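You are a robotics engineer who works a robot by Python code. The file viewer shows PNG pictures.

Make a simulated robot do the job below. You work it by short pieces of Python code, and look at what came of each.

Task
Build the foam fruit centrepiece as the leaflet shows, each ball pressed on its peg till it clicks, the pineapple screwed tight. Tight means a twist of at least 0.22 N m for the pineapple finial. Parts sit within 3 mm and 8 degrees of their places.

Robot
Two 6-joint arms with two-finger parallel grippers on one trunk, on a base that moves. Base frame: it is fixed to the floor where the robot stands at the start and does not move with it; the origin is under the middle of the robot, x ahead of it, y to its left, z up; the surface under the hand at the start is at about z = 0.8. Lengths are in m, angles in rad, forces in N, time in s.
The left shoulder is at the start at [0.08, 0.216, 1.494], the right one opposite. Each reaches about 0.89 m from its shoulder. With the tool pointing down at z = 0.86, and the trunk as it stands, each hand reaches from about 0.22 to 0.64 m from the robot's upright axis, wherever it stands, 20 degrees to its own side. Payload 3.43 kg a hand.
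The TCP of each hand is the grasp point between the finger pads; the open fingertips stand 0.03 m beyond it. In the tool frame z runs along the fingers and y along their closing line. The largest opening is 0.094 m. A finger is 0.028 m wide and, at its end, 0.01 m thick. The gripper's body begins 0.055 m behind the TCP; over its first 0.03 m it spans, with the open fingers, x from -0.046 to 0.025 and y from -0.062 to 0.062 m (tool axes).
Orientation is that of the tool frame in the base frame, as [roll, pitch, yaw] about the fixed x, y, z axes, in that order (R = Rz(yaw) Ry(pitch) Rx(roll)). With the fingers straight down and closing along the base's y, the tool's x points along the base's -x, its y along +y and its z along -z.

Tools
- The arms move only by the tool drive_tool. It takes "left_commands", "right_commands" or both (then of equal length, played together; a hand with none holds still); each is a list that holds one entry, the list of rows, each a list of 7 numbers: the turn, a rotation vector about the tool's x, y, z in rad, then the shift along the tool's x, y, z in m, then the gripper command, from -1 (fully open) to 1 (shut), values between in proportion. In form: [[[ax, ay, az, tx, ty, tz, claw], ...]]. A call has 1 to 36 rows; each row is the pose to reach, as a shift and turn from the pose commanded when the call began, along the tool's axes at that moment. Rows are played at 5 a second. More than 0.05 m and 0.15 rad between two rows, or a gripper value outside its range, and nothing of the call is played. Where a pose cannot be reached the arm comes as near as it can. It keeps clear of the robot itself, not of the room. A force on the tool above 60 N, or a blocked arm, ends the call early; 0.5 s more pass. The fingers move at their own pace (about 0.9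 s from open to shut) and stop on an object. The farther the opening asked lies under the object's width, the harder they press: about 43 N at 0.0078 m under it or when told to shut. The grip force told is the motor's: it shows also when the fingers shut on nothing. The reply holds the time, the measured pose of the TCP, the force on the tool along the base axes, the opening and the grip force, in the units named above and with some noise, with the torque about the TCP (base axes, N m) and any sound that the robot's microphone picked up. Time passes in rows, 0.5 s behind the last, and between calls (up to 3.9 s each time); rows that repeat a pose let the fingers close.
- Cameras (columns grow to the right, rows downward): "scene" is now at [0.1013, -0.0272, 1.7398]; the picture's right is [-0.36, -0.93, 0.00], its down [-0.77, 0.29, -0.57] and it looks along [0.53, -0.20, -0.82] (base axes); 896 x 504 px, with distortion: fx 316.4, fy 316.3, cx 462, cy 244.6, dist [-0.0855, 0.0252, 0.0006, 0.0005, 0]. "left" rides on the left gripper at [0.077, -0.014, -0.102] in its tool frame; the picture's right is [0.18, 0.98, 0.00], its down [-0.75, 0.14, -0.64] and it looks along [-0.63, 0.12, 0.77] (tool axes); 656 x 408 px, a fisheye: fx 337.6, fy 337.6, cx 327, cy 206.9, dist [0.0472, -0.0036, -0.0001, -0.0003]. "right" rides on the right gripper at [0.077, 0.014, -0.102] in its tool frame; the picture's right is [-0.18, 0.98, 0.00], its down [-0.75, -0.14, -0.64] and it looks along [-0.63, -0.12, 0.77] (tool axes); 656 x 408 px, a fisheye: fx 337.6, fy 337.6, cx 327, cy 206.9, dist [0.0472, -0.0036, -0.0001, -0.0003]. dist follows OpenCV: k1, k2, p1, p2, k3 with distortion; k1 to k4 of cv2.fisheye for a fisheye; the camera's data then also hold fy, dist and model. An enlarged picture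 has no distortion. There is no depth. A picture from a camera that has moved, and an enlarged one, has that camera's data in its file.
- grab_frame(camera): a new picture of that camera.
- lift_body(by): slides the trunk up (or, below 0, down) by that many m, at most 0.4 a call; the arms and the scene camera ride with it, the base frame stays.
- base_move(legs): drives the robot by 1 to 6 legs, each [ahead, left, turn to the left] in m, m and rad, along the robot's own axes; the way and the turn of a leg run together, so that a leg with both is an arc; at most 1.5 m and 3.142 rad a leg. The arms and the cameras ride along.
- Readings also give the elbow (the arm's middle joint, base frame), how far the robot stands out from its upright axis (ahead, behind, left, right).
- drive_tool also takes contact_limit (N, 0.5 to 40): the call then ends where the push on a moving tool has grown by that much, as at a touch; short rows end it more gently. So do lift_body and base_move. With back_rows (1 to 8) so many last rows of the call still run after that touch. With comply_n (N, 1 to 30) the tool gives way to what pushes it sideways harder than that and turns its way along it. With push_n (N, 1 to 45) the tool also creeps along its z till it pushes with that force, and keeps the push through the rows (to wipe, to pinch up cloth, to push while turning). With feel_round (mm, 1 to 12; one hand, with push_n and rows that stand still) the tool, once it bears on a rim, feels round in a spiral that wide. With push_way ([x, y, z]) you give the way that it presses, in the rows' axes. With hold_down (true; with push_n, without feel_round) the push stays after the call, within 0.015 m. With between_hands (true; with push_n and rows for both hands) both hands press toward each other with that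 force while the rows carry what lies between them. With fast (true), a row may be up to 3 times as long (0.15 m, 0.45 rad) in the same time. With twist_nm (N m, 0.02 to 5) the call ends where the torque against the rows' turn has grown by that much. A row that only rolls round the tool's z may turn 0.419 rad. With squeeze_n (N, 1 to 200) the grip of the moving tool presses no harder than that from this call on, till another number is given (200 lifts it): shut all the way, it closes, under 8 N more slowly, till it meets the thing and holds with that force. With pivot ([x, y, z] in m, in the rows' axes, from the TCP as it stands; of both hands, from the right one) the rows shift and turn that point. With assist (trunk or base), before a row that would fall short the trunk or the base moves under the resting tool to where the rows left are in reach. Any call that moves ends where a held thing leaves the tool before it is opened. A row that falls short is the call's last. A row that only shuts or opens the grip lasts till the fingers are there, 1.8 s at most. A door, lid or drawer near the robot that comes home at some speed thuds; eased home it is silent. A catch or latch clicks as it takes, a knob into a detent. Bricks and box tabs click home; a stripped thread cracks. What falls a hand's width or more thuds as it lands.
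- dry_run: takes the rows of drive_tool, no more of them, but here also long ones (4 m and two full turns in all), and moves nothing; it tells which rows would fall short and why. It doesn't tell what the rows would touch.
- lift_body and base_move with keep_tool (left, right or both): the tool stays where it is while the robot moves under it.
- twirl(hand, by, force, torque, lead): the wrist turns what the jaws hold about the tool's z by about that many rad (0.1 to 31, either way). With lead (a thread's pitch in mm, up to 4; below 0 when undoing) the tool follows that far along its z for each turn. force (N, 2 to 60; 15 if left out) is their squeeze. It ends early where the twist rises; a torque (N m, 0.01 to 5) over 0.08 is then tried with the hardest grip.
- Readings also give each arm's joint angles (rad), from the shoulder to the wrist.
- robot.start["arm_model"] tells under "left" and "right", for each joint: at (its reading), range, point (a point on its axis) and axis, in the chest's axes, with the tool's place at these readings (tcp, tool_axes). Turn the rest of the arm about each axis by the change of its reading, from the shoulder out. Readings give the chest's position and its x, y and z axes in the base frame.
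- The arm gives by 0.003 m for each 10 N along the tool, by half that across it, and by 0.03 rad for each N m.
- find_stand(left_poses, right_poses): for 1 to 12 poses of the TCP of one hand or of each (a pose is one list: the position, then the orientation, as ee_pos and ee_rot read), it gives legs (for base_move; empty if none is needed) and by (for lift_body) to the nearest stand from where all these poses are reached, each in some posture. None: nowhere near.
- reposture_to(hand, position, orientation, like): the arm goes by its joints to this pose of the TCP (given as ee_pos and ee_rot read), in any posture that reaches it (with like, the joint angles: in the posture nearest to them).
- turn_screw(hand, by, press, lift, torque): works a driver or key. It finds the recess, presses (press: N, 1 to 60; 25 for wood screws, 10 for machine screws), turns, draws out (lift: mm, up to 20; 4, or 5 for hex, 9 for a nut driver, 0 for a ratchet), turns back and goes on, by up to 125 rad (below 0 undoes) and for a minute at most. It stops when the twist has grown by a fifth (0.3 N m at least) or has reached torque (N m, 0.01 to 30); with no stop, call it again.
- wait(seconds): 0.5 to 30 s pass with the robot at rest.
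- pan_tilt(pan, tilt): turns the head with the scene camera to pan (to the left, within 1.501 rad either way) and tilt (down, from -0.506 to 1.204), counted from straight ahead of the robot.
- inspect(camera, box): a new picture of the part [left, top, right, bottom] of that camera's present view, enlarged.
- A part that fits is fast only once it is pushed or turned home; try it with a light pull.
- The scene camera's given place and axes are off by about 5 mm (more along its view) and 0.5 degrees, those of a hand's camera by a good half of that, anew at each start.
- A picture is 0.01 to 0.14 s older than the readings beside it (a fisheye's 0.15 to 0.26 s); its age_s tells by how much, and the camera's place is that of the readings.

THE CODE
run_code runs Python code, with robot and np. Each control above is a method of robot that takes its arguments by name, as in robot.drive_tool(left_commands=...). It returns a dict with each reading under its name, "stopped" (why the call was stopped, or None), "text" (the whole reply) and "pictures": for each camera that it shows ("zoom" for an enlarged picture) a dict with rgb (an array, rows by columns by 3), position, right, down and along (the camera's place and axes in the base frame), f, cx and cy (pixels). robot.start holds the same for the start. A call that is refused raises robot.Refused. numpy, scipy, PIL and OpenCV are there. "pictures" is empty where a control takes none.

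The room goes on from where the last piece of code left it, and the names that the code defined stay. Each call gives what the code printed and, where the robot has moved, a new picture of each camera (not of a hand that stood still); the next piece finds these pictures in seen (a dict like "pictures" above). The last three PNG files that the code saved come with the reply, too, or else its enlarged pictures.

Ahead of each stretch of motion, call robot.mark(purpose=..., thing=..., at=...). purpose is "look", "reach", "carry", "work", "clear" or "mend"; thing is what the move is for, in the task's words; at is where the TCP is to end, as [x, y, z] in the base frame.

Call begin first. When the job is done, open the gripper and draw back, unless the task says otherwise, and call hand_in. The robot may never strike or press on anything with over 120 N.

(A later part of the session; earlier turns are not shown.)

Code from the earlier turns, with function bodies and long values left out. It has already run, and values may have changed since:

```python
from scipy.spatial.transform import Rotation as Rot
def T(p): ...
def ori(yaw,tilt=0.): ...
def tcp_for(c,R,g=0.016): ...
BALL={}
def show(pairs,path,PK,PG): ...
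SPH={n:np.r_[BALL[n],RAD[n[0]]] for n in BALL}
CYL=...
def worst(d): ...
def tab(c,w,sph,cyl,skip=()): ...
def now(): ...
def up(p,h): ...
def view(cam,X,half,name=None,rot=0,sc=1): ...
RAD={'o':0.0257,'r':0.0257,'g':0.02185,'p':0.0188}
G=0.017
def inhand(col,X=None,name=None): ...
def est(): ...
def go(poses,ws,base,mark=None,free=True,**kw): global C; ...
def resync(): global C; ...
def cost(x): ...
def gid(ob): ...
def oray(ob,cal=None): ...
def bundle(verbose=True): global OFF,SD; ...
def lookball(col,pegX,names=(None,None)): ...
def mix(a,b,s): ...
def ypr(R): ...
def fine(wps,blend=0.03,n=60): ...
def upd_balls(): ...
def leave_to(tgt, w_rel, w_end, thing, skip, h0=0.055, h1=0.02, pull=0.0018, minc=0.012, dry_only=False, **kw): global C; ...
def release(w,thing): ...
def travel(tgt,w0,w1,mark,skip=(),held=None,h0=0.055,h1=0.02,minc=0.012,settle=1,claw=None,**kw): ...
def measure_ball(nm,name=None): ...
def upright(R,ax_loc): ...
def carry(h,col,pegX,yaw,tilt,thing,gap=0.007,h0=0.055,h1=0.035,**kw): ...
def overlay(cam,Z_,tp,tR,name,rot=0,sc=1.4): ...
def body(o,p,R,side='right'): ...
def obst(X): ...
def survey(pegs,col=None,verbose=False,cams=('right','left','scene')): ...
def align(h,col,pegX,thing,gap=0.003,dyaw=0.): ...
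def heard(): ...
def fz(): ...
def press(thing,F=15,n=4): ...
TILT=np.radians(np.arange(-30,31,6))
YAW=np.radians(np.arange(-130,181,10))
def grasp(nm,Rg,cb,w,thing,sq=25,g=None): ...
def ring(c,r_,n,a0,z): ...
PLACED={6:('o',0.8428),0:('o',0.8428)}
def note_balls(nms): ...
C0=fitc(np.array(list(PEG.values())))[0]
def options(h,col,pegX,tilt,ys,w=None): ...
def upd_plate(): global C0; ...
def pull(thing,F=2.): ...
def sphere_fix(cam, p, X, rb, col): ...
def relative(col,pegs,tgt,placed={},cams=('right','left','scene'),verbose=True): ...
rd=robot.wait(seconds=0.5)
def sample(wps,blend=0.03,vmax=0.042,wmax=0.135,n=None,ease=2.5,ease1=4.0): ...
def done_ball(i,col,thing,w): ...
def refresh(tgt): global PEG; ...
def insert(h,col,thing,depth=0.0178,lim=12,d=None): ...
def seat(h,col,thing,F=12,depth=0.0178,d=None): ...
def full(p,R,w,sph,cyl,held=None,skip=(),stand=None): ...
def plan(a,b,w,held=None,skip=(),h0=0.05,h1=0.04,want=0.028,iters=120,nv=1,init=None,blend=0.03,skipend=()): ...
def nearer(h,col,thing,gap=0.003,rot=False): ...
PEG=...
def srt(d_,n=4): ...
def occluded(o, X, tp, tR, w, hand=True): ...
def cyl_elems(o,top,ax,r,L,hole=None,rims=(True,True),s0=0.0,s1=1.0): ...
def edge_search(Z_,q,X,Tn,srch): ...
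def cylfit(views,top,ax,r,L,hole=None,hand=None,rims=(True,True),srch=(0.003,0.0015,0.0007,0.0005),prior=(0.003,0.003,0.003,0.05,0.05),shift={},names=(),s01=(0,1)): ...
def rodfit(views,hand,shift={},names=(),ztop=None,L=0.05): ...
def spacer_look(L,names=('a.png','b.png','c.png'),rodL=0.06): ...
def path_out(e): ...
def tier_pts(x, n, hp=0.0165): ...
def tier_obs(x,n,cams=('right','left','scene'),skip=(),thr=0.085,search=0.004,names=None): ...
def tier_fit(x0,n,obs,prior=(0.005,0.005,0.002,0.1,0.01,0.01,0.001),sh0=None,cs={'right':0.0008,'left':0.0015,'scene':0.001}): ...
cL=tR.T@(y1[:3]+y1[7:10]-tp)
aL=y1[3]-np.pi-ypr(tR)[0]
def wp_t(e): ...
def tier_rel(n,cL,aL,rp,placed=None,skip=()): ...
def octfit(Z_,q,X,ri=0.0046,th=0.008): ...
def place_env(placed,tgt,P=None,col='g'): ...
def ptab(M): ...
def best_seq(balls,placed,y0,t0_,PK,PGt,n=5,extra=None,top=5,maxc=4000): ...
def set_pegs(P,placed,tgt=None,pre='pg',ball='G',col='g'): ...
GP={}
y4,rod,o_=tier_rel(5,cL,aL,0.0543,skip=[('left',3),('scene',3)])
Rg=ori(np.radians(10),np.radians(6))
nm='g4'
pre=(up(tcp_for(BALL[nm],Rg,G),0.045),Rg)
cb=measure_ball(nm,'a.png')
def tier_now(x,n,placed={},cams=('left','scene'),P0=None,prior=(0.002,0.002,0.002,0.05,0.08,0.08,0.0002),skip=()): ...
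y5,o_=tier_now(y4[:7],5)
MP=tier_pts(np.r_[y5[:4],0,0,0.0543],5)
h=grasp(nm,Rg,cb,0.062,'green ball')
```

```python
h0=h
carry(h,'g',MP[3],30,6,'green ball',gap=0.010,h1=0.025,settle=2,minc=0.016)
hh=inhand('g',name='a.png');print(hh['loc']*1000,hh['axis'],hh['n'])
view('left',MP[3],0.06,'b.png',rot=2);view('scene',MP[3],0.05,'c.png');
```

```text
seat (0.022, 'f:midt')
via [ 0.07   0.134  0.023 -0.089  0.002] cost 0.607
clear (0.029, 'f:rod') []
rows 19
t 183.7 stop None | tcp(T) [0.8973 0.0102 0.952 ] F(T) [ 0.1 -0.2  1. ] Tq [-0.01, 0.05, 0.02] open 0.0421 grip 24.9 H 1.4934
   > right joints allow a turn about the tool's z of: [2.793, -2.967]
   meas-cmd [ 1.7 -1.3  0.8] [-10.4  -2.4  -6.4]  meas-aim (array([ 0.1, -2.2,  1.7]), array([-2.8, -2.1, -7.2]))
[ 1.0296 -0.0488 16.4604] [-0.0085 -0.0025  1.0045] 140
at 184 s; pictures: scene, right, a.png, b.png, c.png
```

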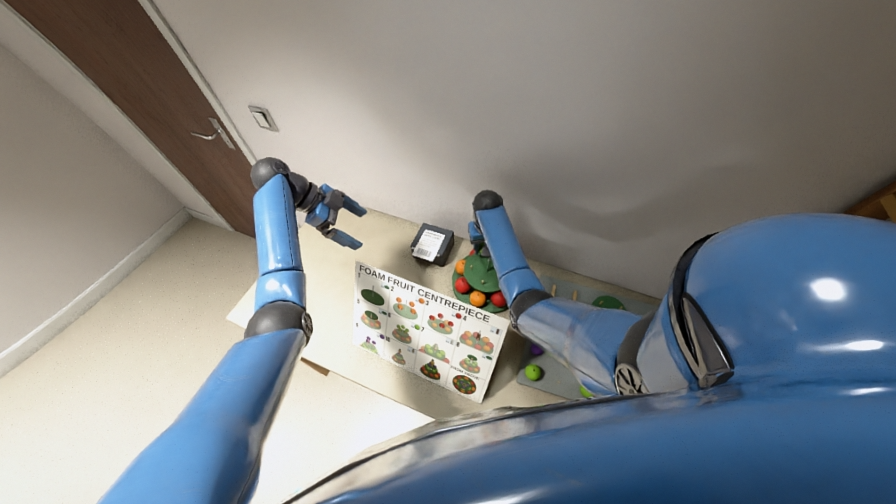

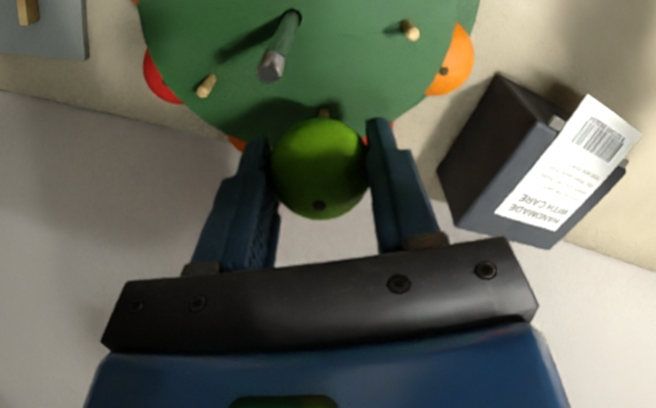

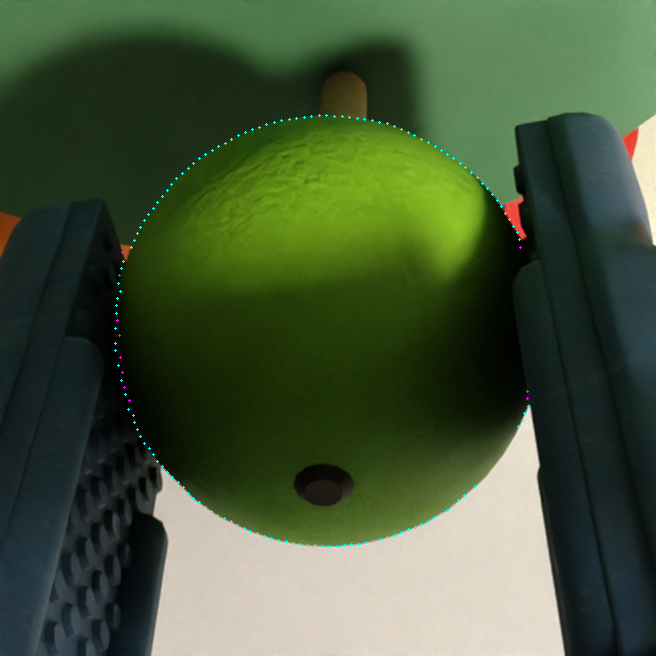

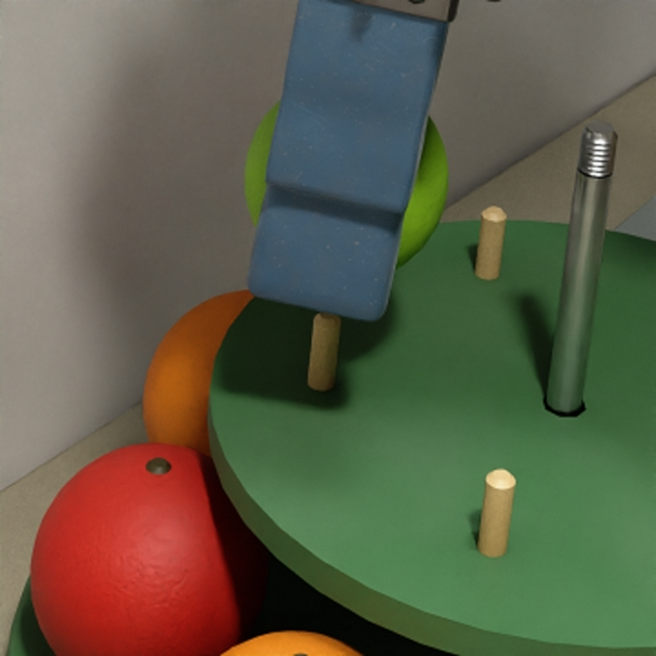

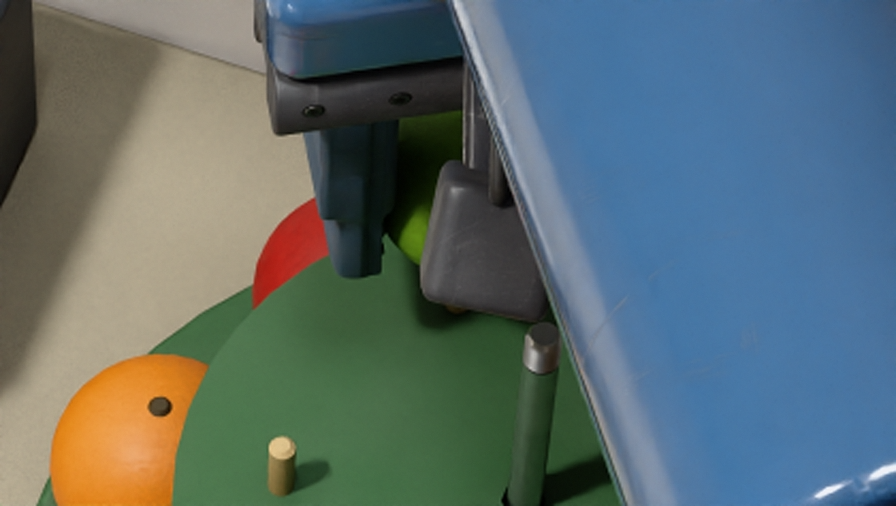

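```python
o_,h=relative('g',MP,3,GP);print(h['cb'],h['peg']);view('right',MP[3],0.06,'a.png');
```

```text
right:2,3,4,held left:0,1,2,3,4,held scene:0,4 | plate [ 0.6 -0.8] 0.01 cams [ 0.2 -0.3 -0.5 -0.5  0.5 -1.8  0.1  0.   0.1] maxres 1.2
off [-0.5 -1.1] +- [0.4 0.3] gap 12.0 axis [-0.008 -0.002] loc [ 1.  -0.  16.5]
[0.8982 0.0097 0.9345] [0.8988 0.0108 0.9006]
at 184 s; pictures: a.png
```

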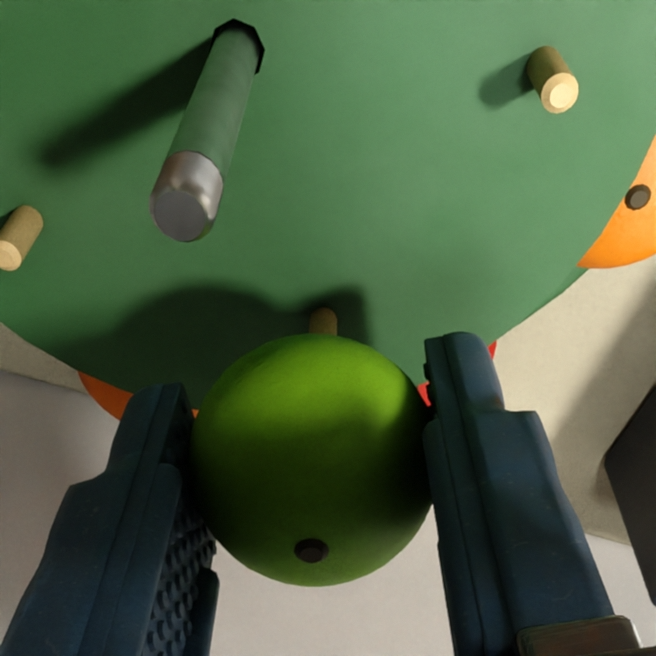

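```python
left=insert(h,'g','green ball',depth=0.0178,lim=6);print(heard())
hh=inhand('g');print(hh['c'],hh['loc']*1000,hh['axis'])
y6,o_=tier_now(y5[:7],5,placed={3:0},cams=('right','left','scene'))
view('left',y5[:3],0.09,'b.png',rot=2);
```

```text
t 185.7 stop None | tcp(T) [0.8978 0.0124 0.9206] F(T) [-0.5  0.4 -0.3] Tq [0.0, 0.03, -0.01] open 0.0421 grip 24.6 H 1.4935
   > right joints allow a turn about the tool's z of: [2.793, -2.967]
   meas-cmd [ 2.3 -0.2  2.1] [-7.9 -2.8 -5.9]  meas-aim (array([0.5, 1.4, 1.2]), array([ 2.5, -0.4,  0.6]))
still to go mm 1.2

[0.8991 0.0122 0.906 ] [ 1.0696 -0.0287 16.4188] [-0.0088 -0.0055  1.0045]
right:B2 left:B2,B4,B5,B3,B1 scene:B2,B4,B5,B3 | plate [-0.  -0.4] -0.06 cams [ 0.5 -0.1  0.1 -1.4  1.2 -0.3 -0.2 -0.5  0.1] maxres 0.9
right 2:0.19(0.7,1.0) 4:0.14(-1.0,0.5)
left 0:0.12(-0.3,-0.3) 1:0.13(0.6,-0.7) 2:0.10(0.9,-1.4) 4:0.13(-0.4,-1.6)
scene 0:0.10(1.4,-1.2) -1:0.02(-1.5,0.7) -2:0.00(1.5,-2.7) 4:0.11(0.6,-0.1)
tier c [ 0.8543 -0.0194  0.8841] ang [179.9    0.03   0.92] r 0.0541 sd [0.4 0.4 0.5 3.  5.1 6.8 0.2] cams [ 0.5 -0.2 -0.1 -1.5  1.1 -0.3  0.1 -0.4  0.2] maxres 0.7
plate [ 0.8542 -0.0194  0.84  ] -0.06
at 186 s; pictures: scene, right, b.png
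```

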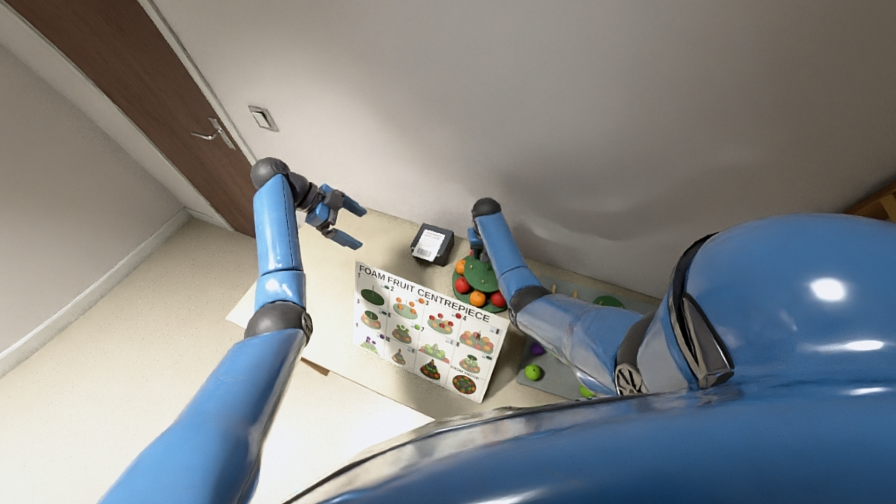

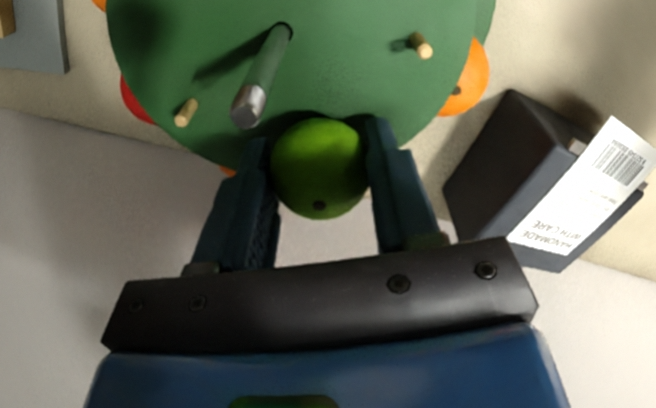

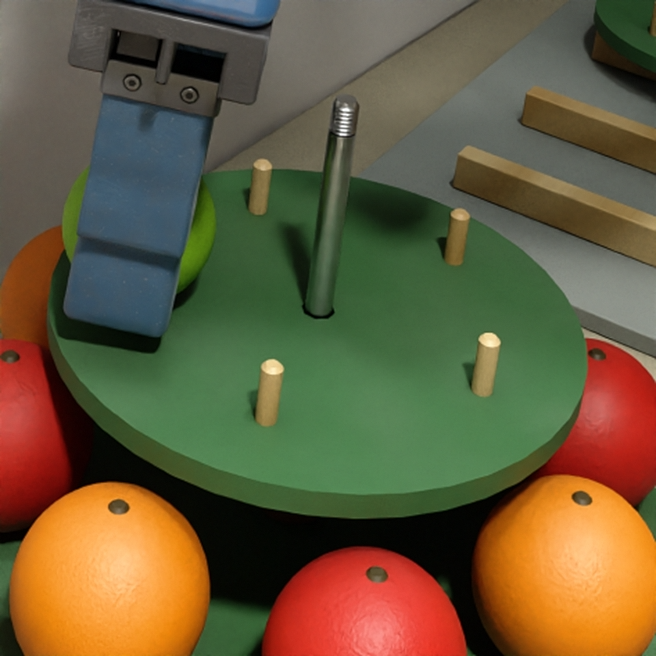

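```python
cur=now()
go([(up(cur[0],-z),cur[1]) for z in(0.001,0.002,0.003)],0,cur,('work','press the green ball on its peg'),free=False,contact_limit=8);print(heard())
hh=inhand('g');print(hh['c'],hh['loc']*1000,hh['axis'])
y7,o_=tier_now(y6[:7],5,placed={3:0},cams=('right','left','scene'))
view('left',y5[:3],0.09,'b.png',rot=2);
```

```text
t 186.5 stop None | tcp(T) [0.8968 0.0129 0.9188] F(T) [0.5 1.2 1.2] Tq [0.01, 0.03, -0.04] open 0.0421 grip 24.9 H 1.4935
   > right joints allow a turn about the tool's z of: [2.793, -2.967]
   meas-cmd [ 1.8 -0.3  1.9] [-9.8 -2.5 -6.2]  meas-aim (array([-0.4, -0.1, -0.2]), array([-1.9,  0.3, -0.3]))

[0.8986 0.0121 0.9028] [ 1.067  -0.0279 16.4249] [-0.0084 -0.0034  1.0045]
right:B2 left:B2,B4,B5,B3,B1 scene:B2,B4,B5,B3 | plate [-0.4 -0.4] -0.03 cams [ 0.2 -0.1 -0.  -1.   1.2 -0.3  0.1 -0.5  0.2] maxres 0.8
right 1:0.10(-0.6,0.7) 2:0.14(-0.0,0.1) 4:0.11(-0.1,0.5)
left 0:0.11(-0.6,1.1) 1:0.12(-0.8,1.0) 2:0.10(-0.4,-0.9) 4:0.12(-0.1,-1.4)
scene 0:0.09(0.4,-3.2) -1:0.02(-2.2,1.8) -2:0.00(1.5,-1.8) 4:0.10(0.3,-0.8)
tier c [ 0.8538 -0.0195  0.885 ] ang [179.7   -1.56   3.12] r 0.054 sd [0.5 0.4 0.5 3.  5.2 6.6 0.2] cams [ 0.1 -0.1 -0.1 -1.4  1.1 -0.3  0.5 -0.4  0.4] maxres 1.1
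plate [ 0.8539 -0.0195  0.84  ] -0.03
at 187 s; pictures: scene, b.png
```

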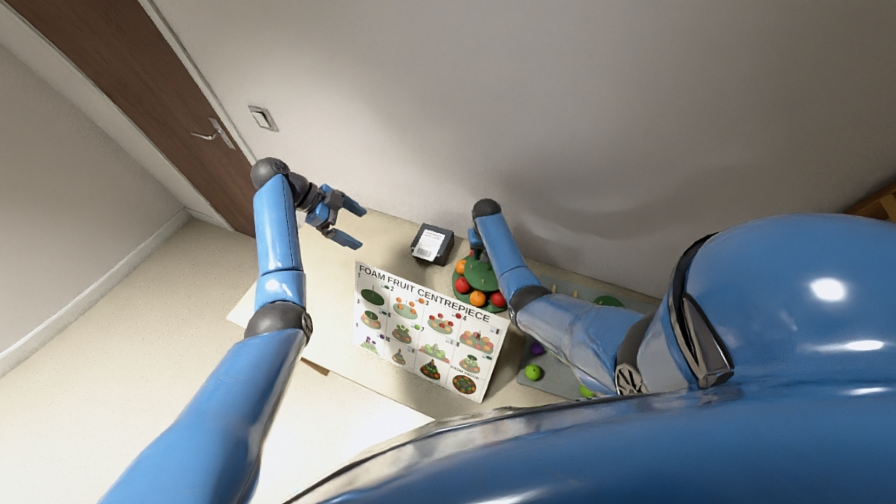

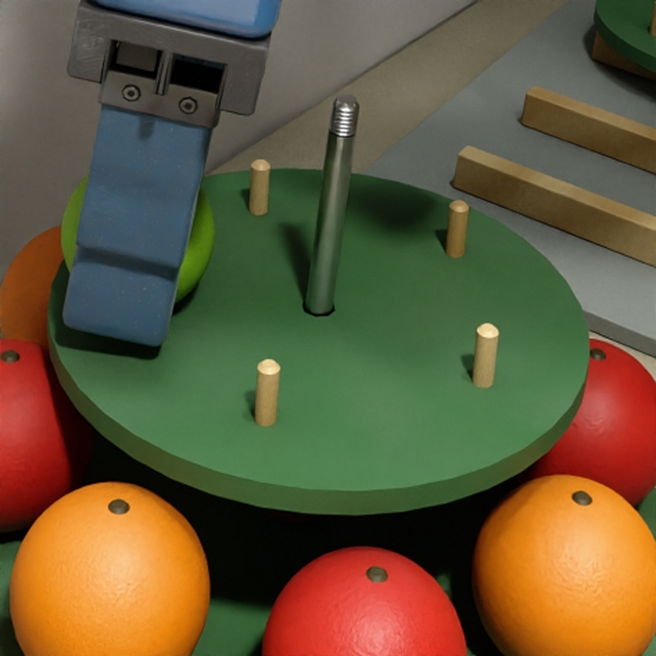

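```python
def rock_pose(h_loc,R0,ang,th,extra=0.,rp=0.0543,zt=0.884,rb=0.0219,cen=None,thh=None):
    # pose of the tool when the ball sits on the peg at angle ang and the tier leans by th toward it; R0: tool orientation with the ball upright
    cen=C0 if cen is None else cen
    er=np.array([np.cos(ang),np.sin(ang),0]);et=np.cross([0,0,1],er);Rt=Rot.from_rotvec(et*th).as_matrix()
    piv=np.r_[cen,zt-0.007]+0.0113*er;c=piv+Rt@((rp-0.0113)*er+np.array([0,0,0.007+rb-0.0002-extra]))
    R_=Rot.from_rotvec(et*(th if thh is None else thh)).as_matrix()@R0;return (c-R_@h_loc,R_)
cur=now();ang=y7[3]+2*np.pi*3/5;R0=upright(cur[1],cur[1].T@hh['axis']);cen=y7[:2]+y7[7:9]
P_=[rock_pose(hh['loc'],R0,ang,np.radians(t),e,cen=cen,thh=np.radians(t2),zt=0.8842) for t,t2,e in((4.5,3,0),(6,5.5,0),(7.5,7.5,0),(8.3,8.3,0.0005),(8.3,8.3,0.0015))]
for p_ in P_: print(((p_[0]+p_[1]@hh['loc']-hh['c'])*1000).round(1),worst(full(*p_,0.044,SPH,CYL,skip=('midt',))))
go(P_,0,cur,('work','press the green ball on its peg'),free=False,contact_limit=7);print(heard())
hh=inhand('g');print(hh['c'],hh['loc']*1000,hh['axis'])
x_=y7[:7].copy();x_[4:6]=np.radians(8)*np.array([-np.sin(ang),np.cos(ang)])
y8,o_=tier_now(x_,5,placed={3:0},cams=('right','left','scene'))
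view('left',y5[:3],0.09,'b.png',rot=2);
```

```text
[ 1.1  1.2 -0.4] (0.025, 'ext')
[ 1.7  1.5 -1.6] (0.007, 'ext')
[ 2.2  1.9 -2.8] (-1.0, 'reach')
[ 2.3  2.  -3.9] (-1.0, 'reach')
[ 2.2  1.9 -4.9] (-1.0, 'reach')
t 187.9 stop None | tcp(T) [0.9021 0.0146 0.9135] F(T) [-0.3 -1.2  1.2] Tq [-0.08, 0.04, 0.01] open 0.0421 grip 24.9 H 1.4935
   > right joints allow a turn about the tool's z of: [2.793, -2.967]
   > heard: snap
   meas-cmd [0.9 0.5 1.9] [-6.  -4.6 -2.5]  meas-aim (array([-1. ,  0.8,  0. ]), array([ 3.7, -2.1,  3.7]))
snap
[0.9    0.0149 0.8979] [ 1.0164 -0.0736 16.4746] [0.1196 0.0846 0.9938]
right:B2 left:B2,B4,B5,B3,B1 scene:B2,B4,B5,B3 | plate [-0.5  0.1] 0.02 cams [ 0.   0.4  0.1 -1.   0.9 -0.2  0.3 -0.9  0.2] maxres 0.9
right -2:0.08(0.6,1.1) 4:0.09(1.4,0.7)
left -0:0.06(-1.7,1.0) -1:0.06(-0.6,1.0) -2:0.05(-0.1,-0.7) -4:0.06(-1.6,-1.0)
scene 0:0.10(1.0,-2.6) -1:0.02(3.6,5.1) -2:0.00(-3.4,2.9) 4:0.10(0.5,-1.2)
tier c [ 0.8536 -0.0188  0.8857] ang [180.13  -4.71   9.09] r 0.054 sd [ 1.4  0.8  1.8 13.7 30.9 38.3  0.2] cams [-0.1  0.4  0.2 -1.   0.9 -0.2  0.3 -0.9  0.3] maxres 0.6
plate [ 0.8538 -0.0189  0.84  ] 0.02
at 188 s; pictures: scene, right, b.png
```

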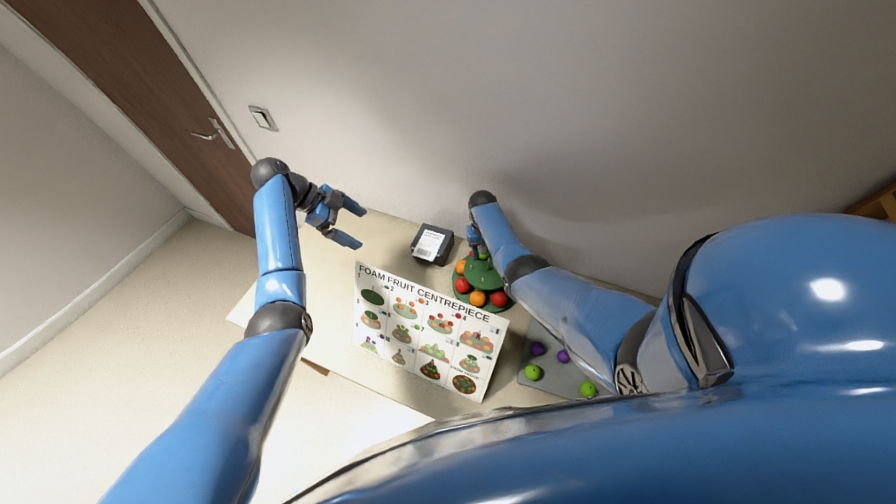

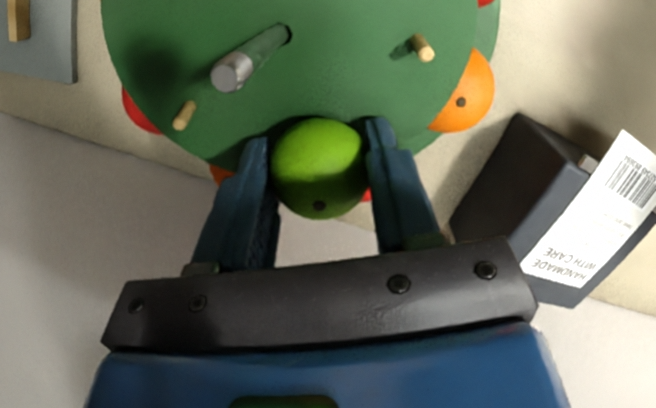

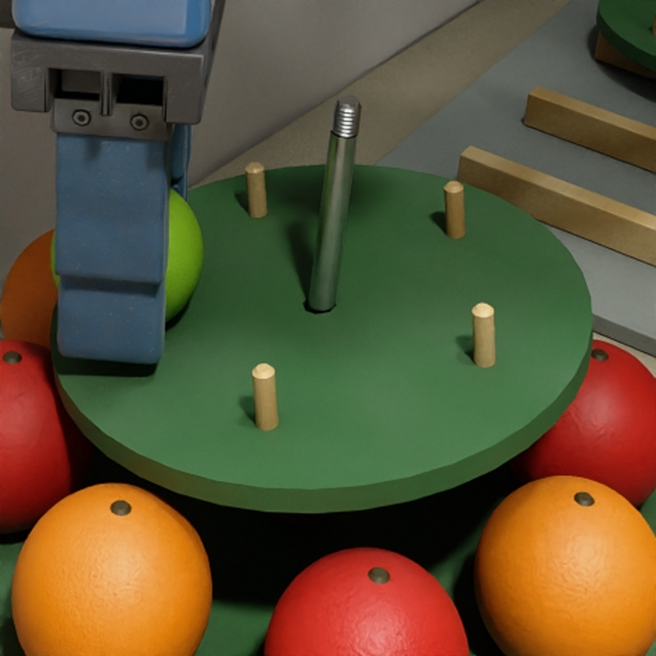

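```python
print(rd['text'][-900:])
cur=now();er=np.array([np.cos(ang),np.sin(ang),0]);et=np.cross([0,0,1],er)
R0b=upright(cur[1],cur[1].T@hh['axis']);print(np.degrees(ypr(R0b)),np.degrees(ypr(R0)))
P_=[rock_pose(hh['loc'],R0,ang,np.radians(t),e,cen=cen,thh=np.radians(t2),zt=0.8842) for t,t2,e in((7.5,6.5,0),(4.5,4,0),(1.5,1,0),(0,-0.5,-0.001),(0,-0.5,-0.002),(0,-0.5,-0.002))]
go(P_,0,cur,('work','light pull on the green ball'),free=False);print(heard(),fz())
hh=inhand('g');print(hh['c'],hh['loc']*1000,hh['axis'])
y9,o_=tier_now(y6[:7],5,placed={3:0},cams=('right','left','scene'))
view('left',y5[:3],0.09,'b.png',rot=2);
```

```text
left_ee_rot: [3.141, 0.61, 1.854]
left_force: [-0.3, 0.3, -0.3]
left_torque: [0.03, 0.04, 0.03]
left_opening: 0.094
left_grip_force: 0.1
left_joint angles: [-0.07, 0.787, 0.0, 1.098, 0.646, -1.95, -1.56]
left_elbow: [0.4251, 0.1426, 1.2657]
right_ee_pos: [0.8924, -0.1329, 0.9135]
right_ee_rot: [-3.096, -0.06, -2.781]
right_force: [-0.5, -1.1, 1.2]
right_torque: [-0.08, 0.04, 0.01]
right_opening: 0.0421
right_grip_force: 24.9
right_joint angles: [0.115, 0.635, 0.0, 0.712, -0.04, -1.412, 0.098]
right_elbow: [0.6312, -0.2518, 1.2242]
right joints allow a turn about the tool's z of: [2.793, -2.967]
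trunk travel left (down, up): [-0.826, 0.014]
robot x, y, heading: [0.23, -0.2226, 0.572]
stands out: [0.727, 0.408, 0.343, 0.346]
chest position: [0.2254, -0.219, 1.4935]
chest axes: [[0.8425, 0.5387, 0.0], [-0.5387, 0.8425, 0.0001], [0.0001, 0.0, 1.0]]
head pan, tilt: [-0.363, 0.963]
heard: snap
[29.8409  4.9878] [29.6288  4.7141]
t 189.3 stop None | tcp(T) [0.898  0.0106 0.9215] F(T) [-1.3  0.4 -1.1] Tq [0.06, -0.01, -0.01] open 0.0421 grip 25.0 H 1.4934
   > right joints allow a turn about the tool's z of: [2.793, -2.967]
   meas-cmd [ 3.3 -1.4  0.2] [-3.  -5.  -5.2]  meas-aim (array([ 2.5, -1.9, -1.6]), array([ 3. , -0.4, -2.7]))
 [-1.2819  0.396  -1.1   ]
[0.9005 0.0102 0.9063] [ 1.069  -0.015  16.4093] [ 0.0043 -0.0018  1.0046]
right:B2 left:B2,B4,B5,B3,B1 scene:B2,B4,B5,B3 | plate [ 0.2 -0.4] -0.08 cams [ 0.7 -0.1  0.1 -1.5  1.3 -0.6 -0.4 -0.5 -0.1] maxres 1.0
right 2:0.15(-2.8,1.3) 4:0.11(-1.8,2.8)
left 0:0.12(-0.2,1.0) 1:0.13(-0.9,0.8) 2:0.11(-0.8,0.8) 4:0.13(0.3,0.7)
scene 0:0.10(0.5,-1.7) -1:0.02(-0.2,1.7) -2:0.00(4.7,-3.7) 4:0.10(1.0,-1.8)
tier c [ 0.8551 -0.0203  0.886 ] ang [179.14  -0.28   1.54] r 0.0541 sd [0.4 0.4 0.5 2.8 5.  5.2 0.2] cams [ 0.7 -0.6  0.2 -1.5  1.3 -0.5 -0.4 -0.3  0. ] maxres 0.9
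plate [ 0.8544 -0.0195  0.84  ] -0.08
at 189 s; pictures: scene, right, b.png
```

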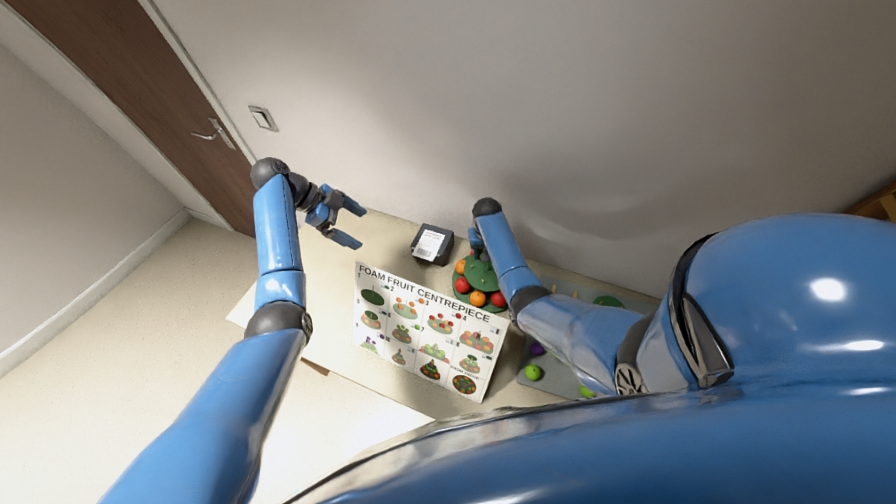

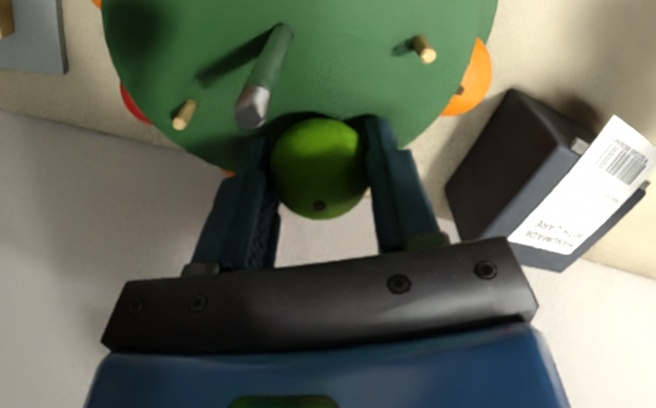

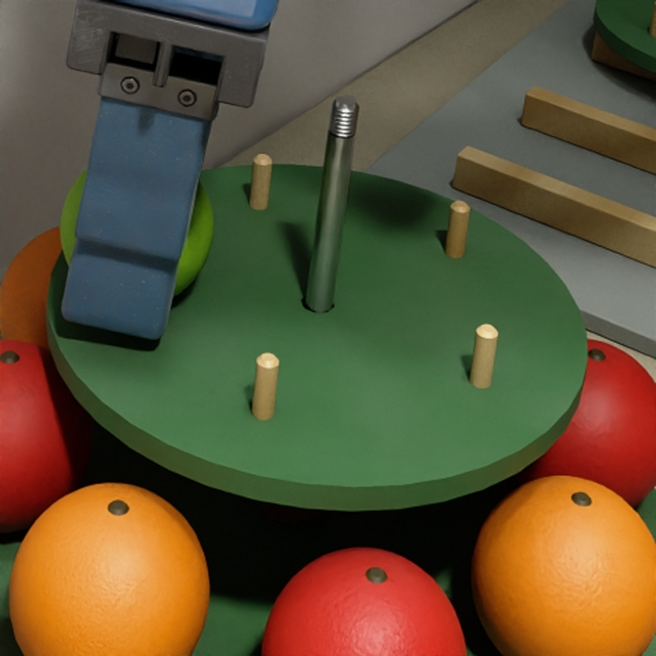

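```python
def set_release(w,thing,dz=0.0015,w0=0):
    cur=now();f_=T(rd['right_force']);p_=cur[0]+[f_[0]*0.0003,f_[1]*0.0003,-dz]
    go([(p_,cur[1])]*2,[w0,w],cur,('clear',thing),free=False,quiet=True);resync();print('released',rd['right_opening'],T(rd['right_force']).round(1),rd.get('heard'))
set_release(0.054,'green ball')
GP[3]=('g',0.9059)
y10,o_=tier_now(y5[:7],5,placed=GP,cams=('right','left','scene'))
def tab_rock(i,P,w,s_,c_,col='g',th=8.5,zt=0.884,rp=0.0543,g=None,skip=('midt','pg_')):
    M=np.zeros((len(TILT),len(YAW)));ang=np.arctan2(*(P[i][:2]-C0)[::-1]);loc=np.array([0,0,g or G])
    for a,t in enumerate(TILT):
        for b,y in enumerate(YAW):
            R_=ori(y,t);p0=rock_pose(loc,R_,ang,0,rp=rp,zt=zt,rb=RAD[col]);p1=rock_pose(loc,R_,ang,np.radians(th),0.001,rp=rp,zt=zt,rb=RAD[col])
            d0=full(*p0,w,s_,c_,skip=skip);d1=full(*p1,2*RAD[col],s_,c_,skip=skip+tuple(k for k in s_ if k[0] in'GP' and (k[0]=='G')==(col=='g')))
            if 'ext' in d1: d1['ext']+=0.015
            M[a,b]=min(min(d0.values()),min(d1.values()))
    return M
MP=tier_pts(np.r_[y10[:2],0.8843,y10[3],0,0,0.0542],5);set_pegs(MP,GP)
for k_ in list(CYL):
    if k_.startswith('pg'): CYL.pop(k_)
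PGg={}
for i in (0,1,2,4):
    for a in(0,1):
        for b in(0,1):
            if (i==2 and not b) or (i==4 and not a): continue
            pl=[j for j,f in(((i-1)%5,a),((i+1)%5,b)) if f];s_,c_=place_env(pl,i)
            PGg[i,a,b]=tab_rock(i,MP,0.052,s_,c_)
set_pegs(MP,GP)
PKg={n_:tab(BALL[n_],0.062,SPH,CYL,skip=(n_,)) for n_ in('g1','g2','g3','g5')}
rs=best_seq(list(PKg),[3],np.radians(30),np.radians(5),PKg,PGg,top=6)
for c,pairs,path in rs: print(round(c,2));show(pairs,path,PKg,PGg)
view('left',y5[:3],0.09,'b.png',rot=2);
```

```text
meas-cmd [3.2 0.2 0.2] [-3.5 -3.5 -6.1]  meas-aim (array([-0.1,  1.5, -0. ]), array([-0.5,  1.5, -0.8]))
released 0.0542 [-0.   0.3 -0.3] None
right:B2 left:B2,B4,B5,B3,B1 scene:B2,B4,B5,B3 | plate [-0.2 -0.1] -0.03 cams [ 0.3  0.1  0.1 -1.1  1.1 -0.4 -0.  -0.7  0.1] maxres 0.7
right 2:0.18(-0.0,1.0) 4:0.13(-0.7,1.6)
left 0:0.12(0.6,-0.6) 1:0.12(0.7,-1.1) 2:0.11(0.7,-1.2) 4:0.13(0.7,-0.9)
scene 0:0.10(0.9,-0.9) -1:0.01(-0.2,-0.7) -2:0.00(3.9,-4.8) 4:0.11(1.0,-0.9)
tier c [ 0.8545 -0.0193  0.8844] ang [179.15   0.43   0.45] r 0.0541 sd [0.4 0.4 0.5 2.7 4.9 5.2 0.2] cams [ 0.3 -0.   0.2 -1.   1.1 -0.5  0.  -0.7  0.1] maxres 0.5
plate [ 0.854  -0.0192  0.84  ] -0.03
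3.37
('g1', (2, 0, 1), 0, -20, -50) 0.04 0.032
('g3', (4, 1, 0), 0, -50, -50) 0.04 0.038
('g5', (1, 0, 1), 12, -90, -120) 0.03 0.032
('g2', (0, 1, 1), 30, -90, -90) 0.024 0.019
3.37
('g1', (4, 1, 0), 0, -20, -50) 0.04 0.038
('g3', (2, 0, 1), 0, -50, -50) 0.04 0.032
('g5', (1, 0, 1), 12, -90, -120) 0.03 0.032
('g2', (0, 1, 1), 30, -90, -90) 0.024 0.019
3.51
('g3', (4, 1, 0), 0, -30, -30) 0.038 0.032
('g1', (2, 0, 1), 0, -30, -50) 0.027 0.032
('g5', (1, 0, 1), 12, -90, -120) 0.03 0.032
('g2', (0, 1, 1), 30, -90, -90) 0.024 0.019
3.58
('g1', (2, 0, 1), 0, -20, -50) 0.04 0.032
('g5', (1, 0, 1), 12, -90, -120) 0.03 0.032
('g3', (4, 1, 0), 0, -60, -60) 0.033 0.038
('g2', (0, 1, 1), -24, -30, -30) 0.03 0.018
3.59
('g3', (2, 0, 1), 0, -50, -50) 0.04 0.032
('g5', (1, 0, 1), 12, -90, -120) 0.03 0.032
('g1', (4, 1, 0), 0, -100, -60) 0.032 0.038
('g2', (0, 1, 1), -24, -30, -30) 0.03 0.018
3.6
('g1', (2, 0, 1), 0, -20, -50) 0.04 0.032
('g3', (4, 1, 0), 0, -50, -50) 0.04 0.038
('g2', (1, 0, 1), -24, -30, -120) 0.03 0.029
('g5', (0, 1, 1), 24, -100, -100) 0.034 0.019
at 190 s; pictures: scene, right, b.png
```

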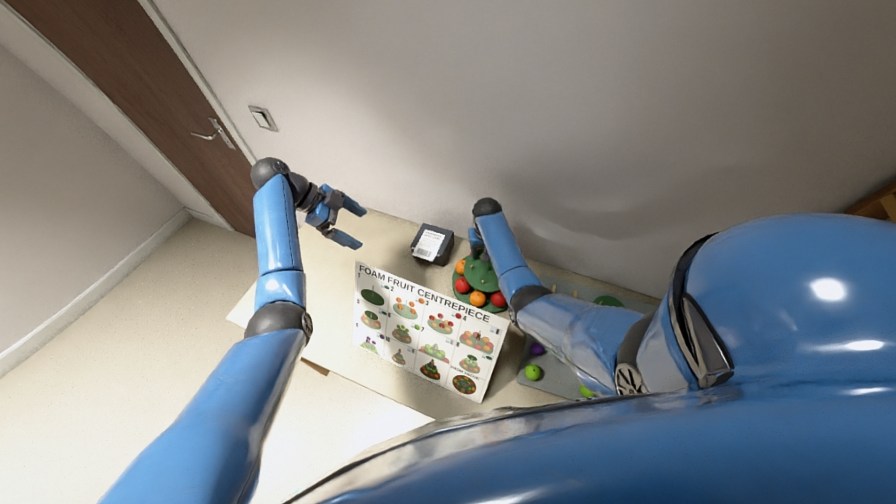

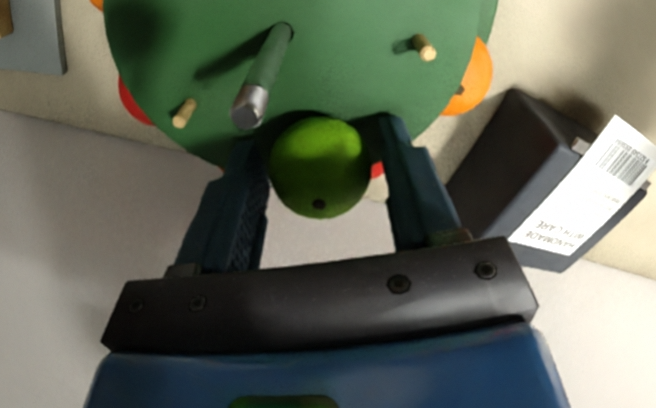

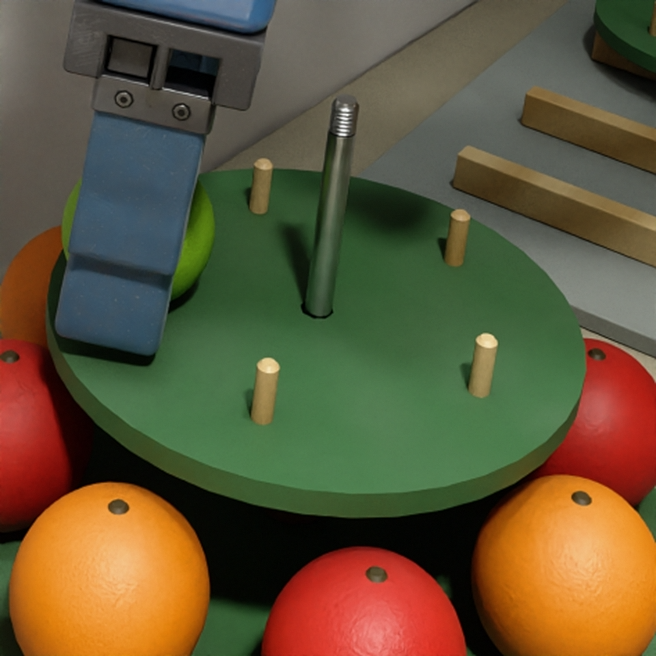

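```python
rs=best_seq(list(PKg),[3],np.radians(30),np.radians(5),PKg,PGg,top=600)
k=0
for c,pairs,path in rs:
    if pairs[0][1][0] in(0,1):
        print(round(c,2));show(pairs,path,PKg,PGg);k+=1
        if k>5: break
for key in((0,0,0),(0,1,1),(1,1,1),(4,1,1),(2,1,1)): print(key);ptab(PGg[key])
```

```text
-90 -80 -70 -60 -50 -40 -30 -20 -10   0  10  20  30  40  50  60  70  80  90 100 110 120 130 140 150 160 170 180
 -30   .   .   .  10  18  18  16  12   7  16  16  17  18   .   .   .   .   .   .   .   .   .  19  13   .   .   .   .   .   .   .   .
 -24   .   .   .   .  10  16  15  12  10  19  21  22  17  20  17  21  17  15   9  13  15  19  17   8   .   .   .   .   .   .   .   .
 -18   .   .   .   .   5   8  12  11  14  17  17  19  21  21  23  24  25  21  13  11  16  15  11   5   .   .   .   .   .   .   .   .
 -12   .   .   .   .   .   .   5   6   8  10  10  11  11  12  13  14  15  14  13  12  10   8   6   .   .   .   .   .   .   .   .   .
  -6   .   .   .   .   .   .   .   .   .   .   4   5   6   6   5   5   5   5   5   5   5   .   .   .   .   .   .   .   .   .   .   .
   0   .   .   .   .   .   .   .   .   .   .   .   .   .   .   .   .   .   .   .   .   .   .   .   .   .   .   .   .   .   .   .   .
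   6   .   5   5   .   .   .   .   .   .   .   .   .   .   .   .   .   .   .   .   .   .   .   .   .   .   .   .   .   4   5   6   6
  12   .  12  10   8   6   .   .   .   .   .   .   .   .   .   .   .   .   .   .   .   .   .   .   .   5   6   8  10  10  11  11  12
  18   .  11  16  15  11   5   .   .   .   .   .   .   .   .   .   .   .   .   .   .   .   .   5   8  12  11  14  17  17  19  21  21
  24   .  13  15  19  17   8   .   .   .   .   .   .   .   .   .   .   .   .   .   .   .   .  10  16  15  12  10  19  21  22  23  22
  30   .   .   .   .  19  13   .   .   .   .   .   .   .   .   .   .   .   .   .   .   .  10  18  18  16  12   7  16  16  17  18   .
(0, 1, 1)
    -130-120-110-100 -90 -80 -70 -60 -50 -40 -30 -20 -10   0  10  20  30  40  50  60  70  80  90 100 110 120 130 140 150 160 170 180
 -30   .   .   .  10  18  18  16  12   7  16  16   9   7   .   .   .   .   .   .   .   .   .  19  13   .   .   .   .   .   .   .   .
 -24   .   .   .   .  10  16  15  12  10  19  18  10   9  14   8  11  17  15   9  13  15  19  17   8   .   .   .   .   .   .   .   .
 -18   .   .   .   .   5   8  12  11  14  17  17  11  10  16  10  12  19  21  13  11  16  15  11   5   .   .   .   .   .   .   .   .
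 -12   .   .   .   .   .   .   5   6   8  10  10  11  11  12  12  13  15  14  13  12  10   8   6   .   .   .   .   .   .   .   .   .
  -6   .   .   .   .   .   .   .   .   .   .   4   5   6   6   5   5   5   5   5   5   5   .   .   .   .   .   .   .   .   .   .   .
   0   .   .   .   .   .   .   .   .   .   .   .   .   .   .   .   .   .   .   .   .   .   .   .   .   .   .   .   .   .   .   .   .
   6   .   5   5   .   .   .   .   .   .   .   .   .   .   .   .   .   .   .   .   .   .   .   .   .   .   .   .   .   4   5   6   6
  12   .  12  10   8   6   .   .   .   .   .   .   .   .   .   .   .   .   .   .   .   .   .   .   .   5   6   8  10  10  11  11  12
  18   .  11  16  15  11   5   .   .   .   .   .   .   .   .   .   .   .   .   .   .   .   .   5   8  12  11  14  17  17  11  10  16
  24   .  13  15  19  17   8   .   .   .   .   .   .   .   .   .   .   .   .   .   .   .   .  10  16  15  12  10  19  18  10   9  14
  30   .   .   .   .  19  13   .   .   .   .   .   .   .   .   .   .   .   .   .   .   .  10  18  18  16  12   7  16  16   9   7   .
(1, 1, 1)
    -130-120-110-100 -90 -80 -70 -60 -50 -40 -30 -20 -10   0  10  20  30  40  50  60  70  80  90 100 110 120 130 140 150 160 170 180
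 -30  20  16  17  16  19  24  18  12   6  10  17  20   8   .   .   .   .   .   .   .   .   7   8  13   .   .   .   .   .   .   .   .
 -24  20  17  19  17  20  23  18  12   7  11  19  19  19  16  13   8  16  17  11   8  13   8   9  11   .   .   .   .   .   .   .   .
 -18  20  19  21  19  19  22  18  13   9  13  18  19  19  16  12  12  20  18  11   9  15  10  10  12   9   5   .   .   .   .   .   4
 -12  19  19  24  20  19  21  19  14  11  16  18  19  18  17  12  16  21  19  13  11  17  12  12  17  16  13  11  11  11  10  11  13
  -6  17  19  24  19  17  20  19  15  13  18  18  20  18  16  15  17  20  19  14  14  20  15  13  19  20  18  16  15  19  19  18  17
   0  16  16  23  17  15  20  19  16  16  17  18  19  19  16  16  15  20  20  16  16  23  17  15  20  19  16  16  17  18  19  19  16
   6  14  14  20  15  13  19  20  18  16  15  19  19  18  17  14  14  19  20  17  19  24  19  17  20  19  15  13  18  18  20  18  16
  12  13  11  17  12  12  17  16  13  11  11  11  10  11  13  11  12  19  21  19  19  24  20  19  21  19  14  11  16  18  19  18  17
  18  11   9  15  10  10  12   9   5   .   .   .   .   .   4   8  11  18  21  20  19  21  19  19  22  18  13   9  13  18  19  19  16
  24  11   8  13   8   9  11   .   .   .   .   .   .   .   .   .   7  15  22  20  17  19  17  20  23  18  12   7  11  19  19  19  16
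  30   .   .   .   7   8  13   .   .   .   .   .   .   .   .   .   .  10  22  20  16  17  16  19  24  18  12   6  10  17  20   8   .
(4, 1, 1)
    -130-120-110-100 -90 -80 -70 -60 -50 -40 -30 -20 -10   0  10  20  30  40  50  60  70  80  90 100 110 120 130 140 150 160 170 180
 -30   .   .   .   8   8   8  11   7  12   .   .   .   .   .   .   .   .   .   .   .   .   .   .   .   .   .   .   .  12   .   .   .
 -24   .   .   5  10   9   9  12   8  12  19   .   .   .   .   .   .   .   .   .   .   .   .   .   .   .   .   .  21  18  10   5   .
 -18   .   9  13  16  10  11  14  10  13  19  19   .   .   .   .   .   .   .   .   .   .   .   .   .   .   .  21  21  19  11  10  10
 -12   .  17  19  17  12  14  17  11  14  19  22  15   .   .   .   .   .   .   .   .   .   .   .   .   .  19  20  21  19  12  12  18
  -6   .  19  20  18  13  16  19  14  15  20  21  18  15  16  18  20  18   .   .   .  20  20  18  21  23  19  18  20  20  14  15  17
   0   .  18  20  19  15  19  23  16  16  20  21  16  18  16  20  19  17  17  16  18  20  19  15  19  23  16  16  20  21  16  18  16
   6   .   .  20  20  18  21  23  19  18  20  20  14  15  17  19  19  18  14  17  19  20  18  13  16  19  14  15  20  21  18  15  16
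  12   .   .   .   .   .   .   .  19  20  21  19  12  12  18  17  15  15  14  13  17  19  17  12  14  17  11  14  19  22  15   .   .
  18   .   .   .   .   .   .   .   .  21  21  19  11  10  10   8   6   4   5   6   9  13  16  10  11  14  10  13  19  19   .   .   .
  24   .   .   .   .   .   .   .   .   .  21  18  10   5   .   .   .   .   .   .   .   5  10   9   9  12   8  12  19   .   .   .   .
  30   .   .   .   .   .   .   .   .   .   .  12   .   .   .   .   .   .   .   .   .   .   8   8   8  11   7  12   .   .   .   .   .
(2, 1, 1)
    -130-120-110-100 -90 -80 -70 -60 -50 -40 -30 -20 -10   0  10  20  30  40  50  60  70  80  90 100 110 120 130 140 150 160 170 180
 -30  19  19  13   7   8  17   .   .   .   .   .   .   .   .   .   .   .   .   .   .   .   .   .   .   .  11   6   9   7   .   .   .
 -24  19  19  15   8   9  17   9   .   .   .   .   .   .   .   .   .   .   .   .   .   .   .   .   .  18  12   7  11   9   8   8  11
 -18  19  19  17  10  10  17  15   5   .   .   .   .   .   .   .   .   .   .   .   .   .   .   .  19  18  13   9  13  10   9  16  19
 -12  19  19  18  12  11  18  20  15   8   .   .   .   .   .   .   .   .   .   .   .   .   .  15  21  18  14  11  15  13  11  17  14
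  -6  12  19  17  14  13  19  19  18  18  20  17  16  15  14  15  13  17  18  20  18  16  15  17  20  19  15  13  18  15   9   .   .
   0   4  14  16  17  15  19  19  16  15  21  18  15  18  19  17  15  17  17  19  20  16  17  15  19  19  16  15  17   6   .   .   .
   6   .   9  16  15  17  20  19  15  13  18  15  13  17  19  18  17  14  18  18  19  17  14  13  19  19  18  18   8   .   .   .   .
  12   .   .   .   .  15  21  18  14  11  15  13  11  17  19  19  13  14  17  19  19  18  12  11  18  20  15   8   .   .   .   .   .
  18   .   .   .   .   .  19  18  13   9  13  10   9  16  19  16  10  15  17  19  19  17  10  10  17  15   5   .   .   .   .   .   .
  24   .   .   .   .   .   .  18  12   7  11   9   8   8  11  12  10  14  18  19  19  15   8   9  17   9   .   .   .   .   .   .   .
  30   .   .   .   .   .   .   .  11   6   9   7   .   .   .   4  11  14  17  19  19  13   7   8  17   .   .   .   .   .   .   .   .
at 190 s; pictures: none, as the robot has not moved
```

```python
k=0
for c,pairs,path in rs:
    if pairs[0][1][0] in(0,1):
        print(round(c,2));show(pairs,path,PKg,PGg);k+=1
        if k>5: break
```

```text
3.66
('g1', (1, 0, 0), 0, 30, 30) 0.052 0.029
('g3', (4, 1, 0), 0, -30, -30) 0.038 0.032
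('g2', (0, 1, 1), -24, -30, -40) 0.03 0.019
('g5', (2, 1, 1), 12, -90, -80) 0.03 0.021
3.66
('g3', (1, 0, 0), 0, 30, 30) 0.035 0.029
('g1', (4, 1, 0), 0, -20, -30) 0.04 0.032
('g2', (0, 1, 1), -24, -30, -40) 0.03 0.019
('g5', (2, 1, 1), 12, -90, -80) 0.03 0.021
3.72
('g1', (1, 0, 0), 0, 30, 30) 0.052 0.029
('g2', (0, 0, 1), -24, -20, -20) 0.03 0.022
('g3', (4, 1, 1), 6, -70, -70) 0.031 0.023
('g5', (2, 1, 1), 12, -90, -80) 0.03 0.021
3.77
('g1', (0, 0, 0), -18, 30, 30) 0.035 0.025
('g2', (1, 1, 0), -24, -30, -70) 0.03 0.031
('g3', (4, 1, 1), 6, -70, -70) 0.031 0.023
('g5', (2, 1, 1), 12, -90, -80) 0.03 0.021
3.79
('g1', (0, 0, 0), -18, 30, 30) 0.035 0.025
('g2', (1, 1, 0), -24, -30, -70) 0.03 0.031
('g5', (2, 1, 1), 12, -90, -80) 0.03 0.021
('g3', (4, 1, 1), 6, -70, -70) 0.031 0.023
3.82
('g1', (1, 0, 0), 0, 30, 30) 0.052 0.029
('g2', (0, 0, 1), -24, -20, -20) 0.03 0.022
('g5', (2, 1, 1), 12, -90, -80) 0.03 0.021
('g3', (4, 1, 1), 6, -70, -70) 0.031 0.023
at 190 s; pictures: none, as the robot has not moved
```

```python
def fetch(nm,yaw,tilt,w0,w,thing,skip=(),g=None,h0=0.055,**kw):
    Rg=ori(np.radians(yaw),np.radians(tilt));pre=(up(tcp_for(BALL[nm],Rg,g or G),0.045),Rg)
    travel(pre,w0,w,('reach',thing),skip=skip,h0=h0,h1=0.02,minc=0.016,settle=2,**kw)
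    return Rg,measure_ball(nm,'a.png')
nm='g1';Rg,cb=fetch(nm,30,0,0.054,0.062,'green ball',skip=('midt','G3'),h0=0.06)
y11,o_=tier_now(y10[:7],5,placed=GP)
Z_=view('left',up(MP[3],0.005),0.035);s_=sphere_fix('left',Z_,up(MP[3],0.005),0.0219,'g');print(s_ and {k:s_[k] for k in s_ if k in('n','cond','o','d')})
view('left',y5[:3],0.09,'b.png',rot=2);
```

```text
via [ 0.101 -0.035  0.095  0.086  0.097] cost 0.582
clear (0.027, 'f:rod') []
rows 18
Traceback (most recent call last):
  File "code134", line 3, in fetch
    travel(pre,w0,w,('reach',thing),skip=skip,h0=h0,h1=0.02,minc=0.016,settle=2,**kw)
    ~~~~~~^^^^^^^^^^^^^^^^^^^^^^^^^^^^^^^^^^^^^^^^^^^^^^^^^^^^^^^^^^^^^^^^^^^^^^^^^^^
  File "code48", line 9, in travel
    print('rows',len(path));return go(path,ws,e,mark)
                                   ~~^^^^^^^^^^^^^^^^
  File "code38", line 6, in go
    r_=drive(poses,ws,base,mark,**kw)
  File "code31", line 55, in drive
    if 'every row is in reach' not in d['text']: raise RuntimeError(d['text'])
                                                 ^^^^^^^^^^^^^^^^^^^^^^^^^^^^^
RuntimeError: right hand would fall short: row 12, 13, 14, 15, 16, 17, 18 (row 12: the arm would meet the robot's body; short by 0.009 m and 0.0 rad; no clear posture reaches the last pose from here; it does with the base -0.071 m ahead and 0.071 to the left; it does with the tool turned by [-0.244, -0.087, 0.0] rad about the base axes; with assist the robot looks for a place from which the rows are in reach)
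at 190 s; pictures: scene
```

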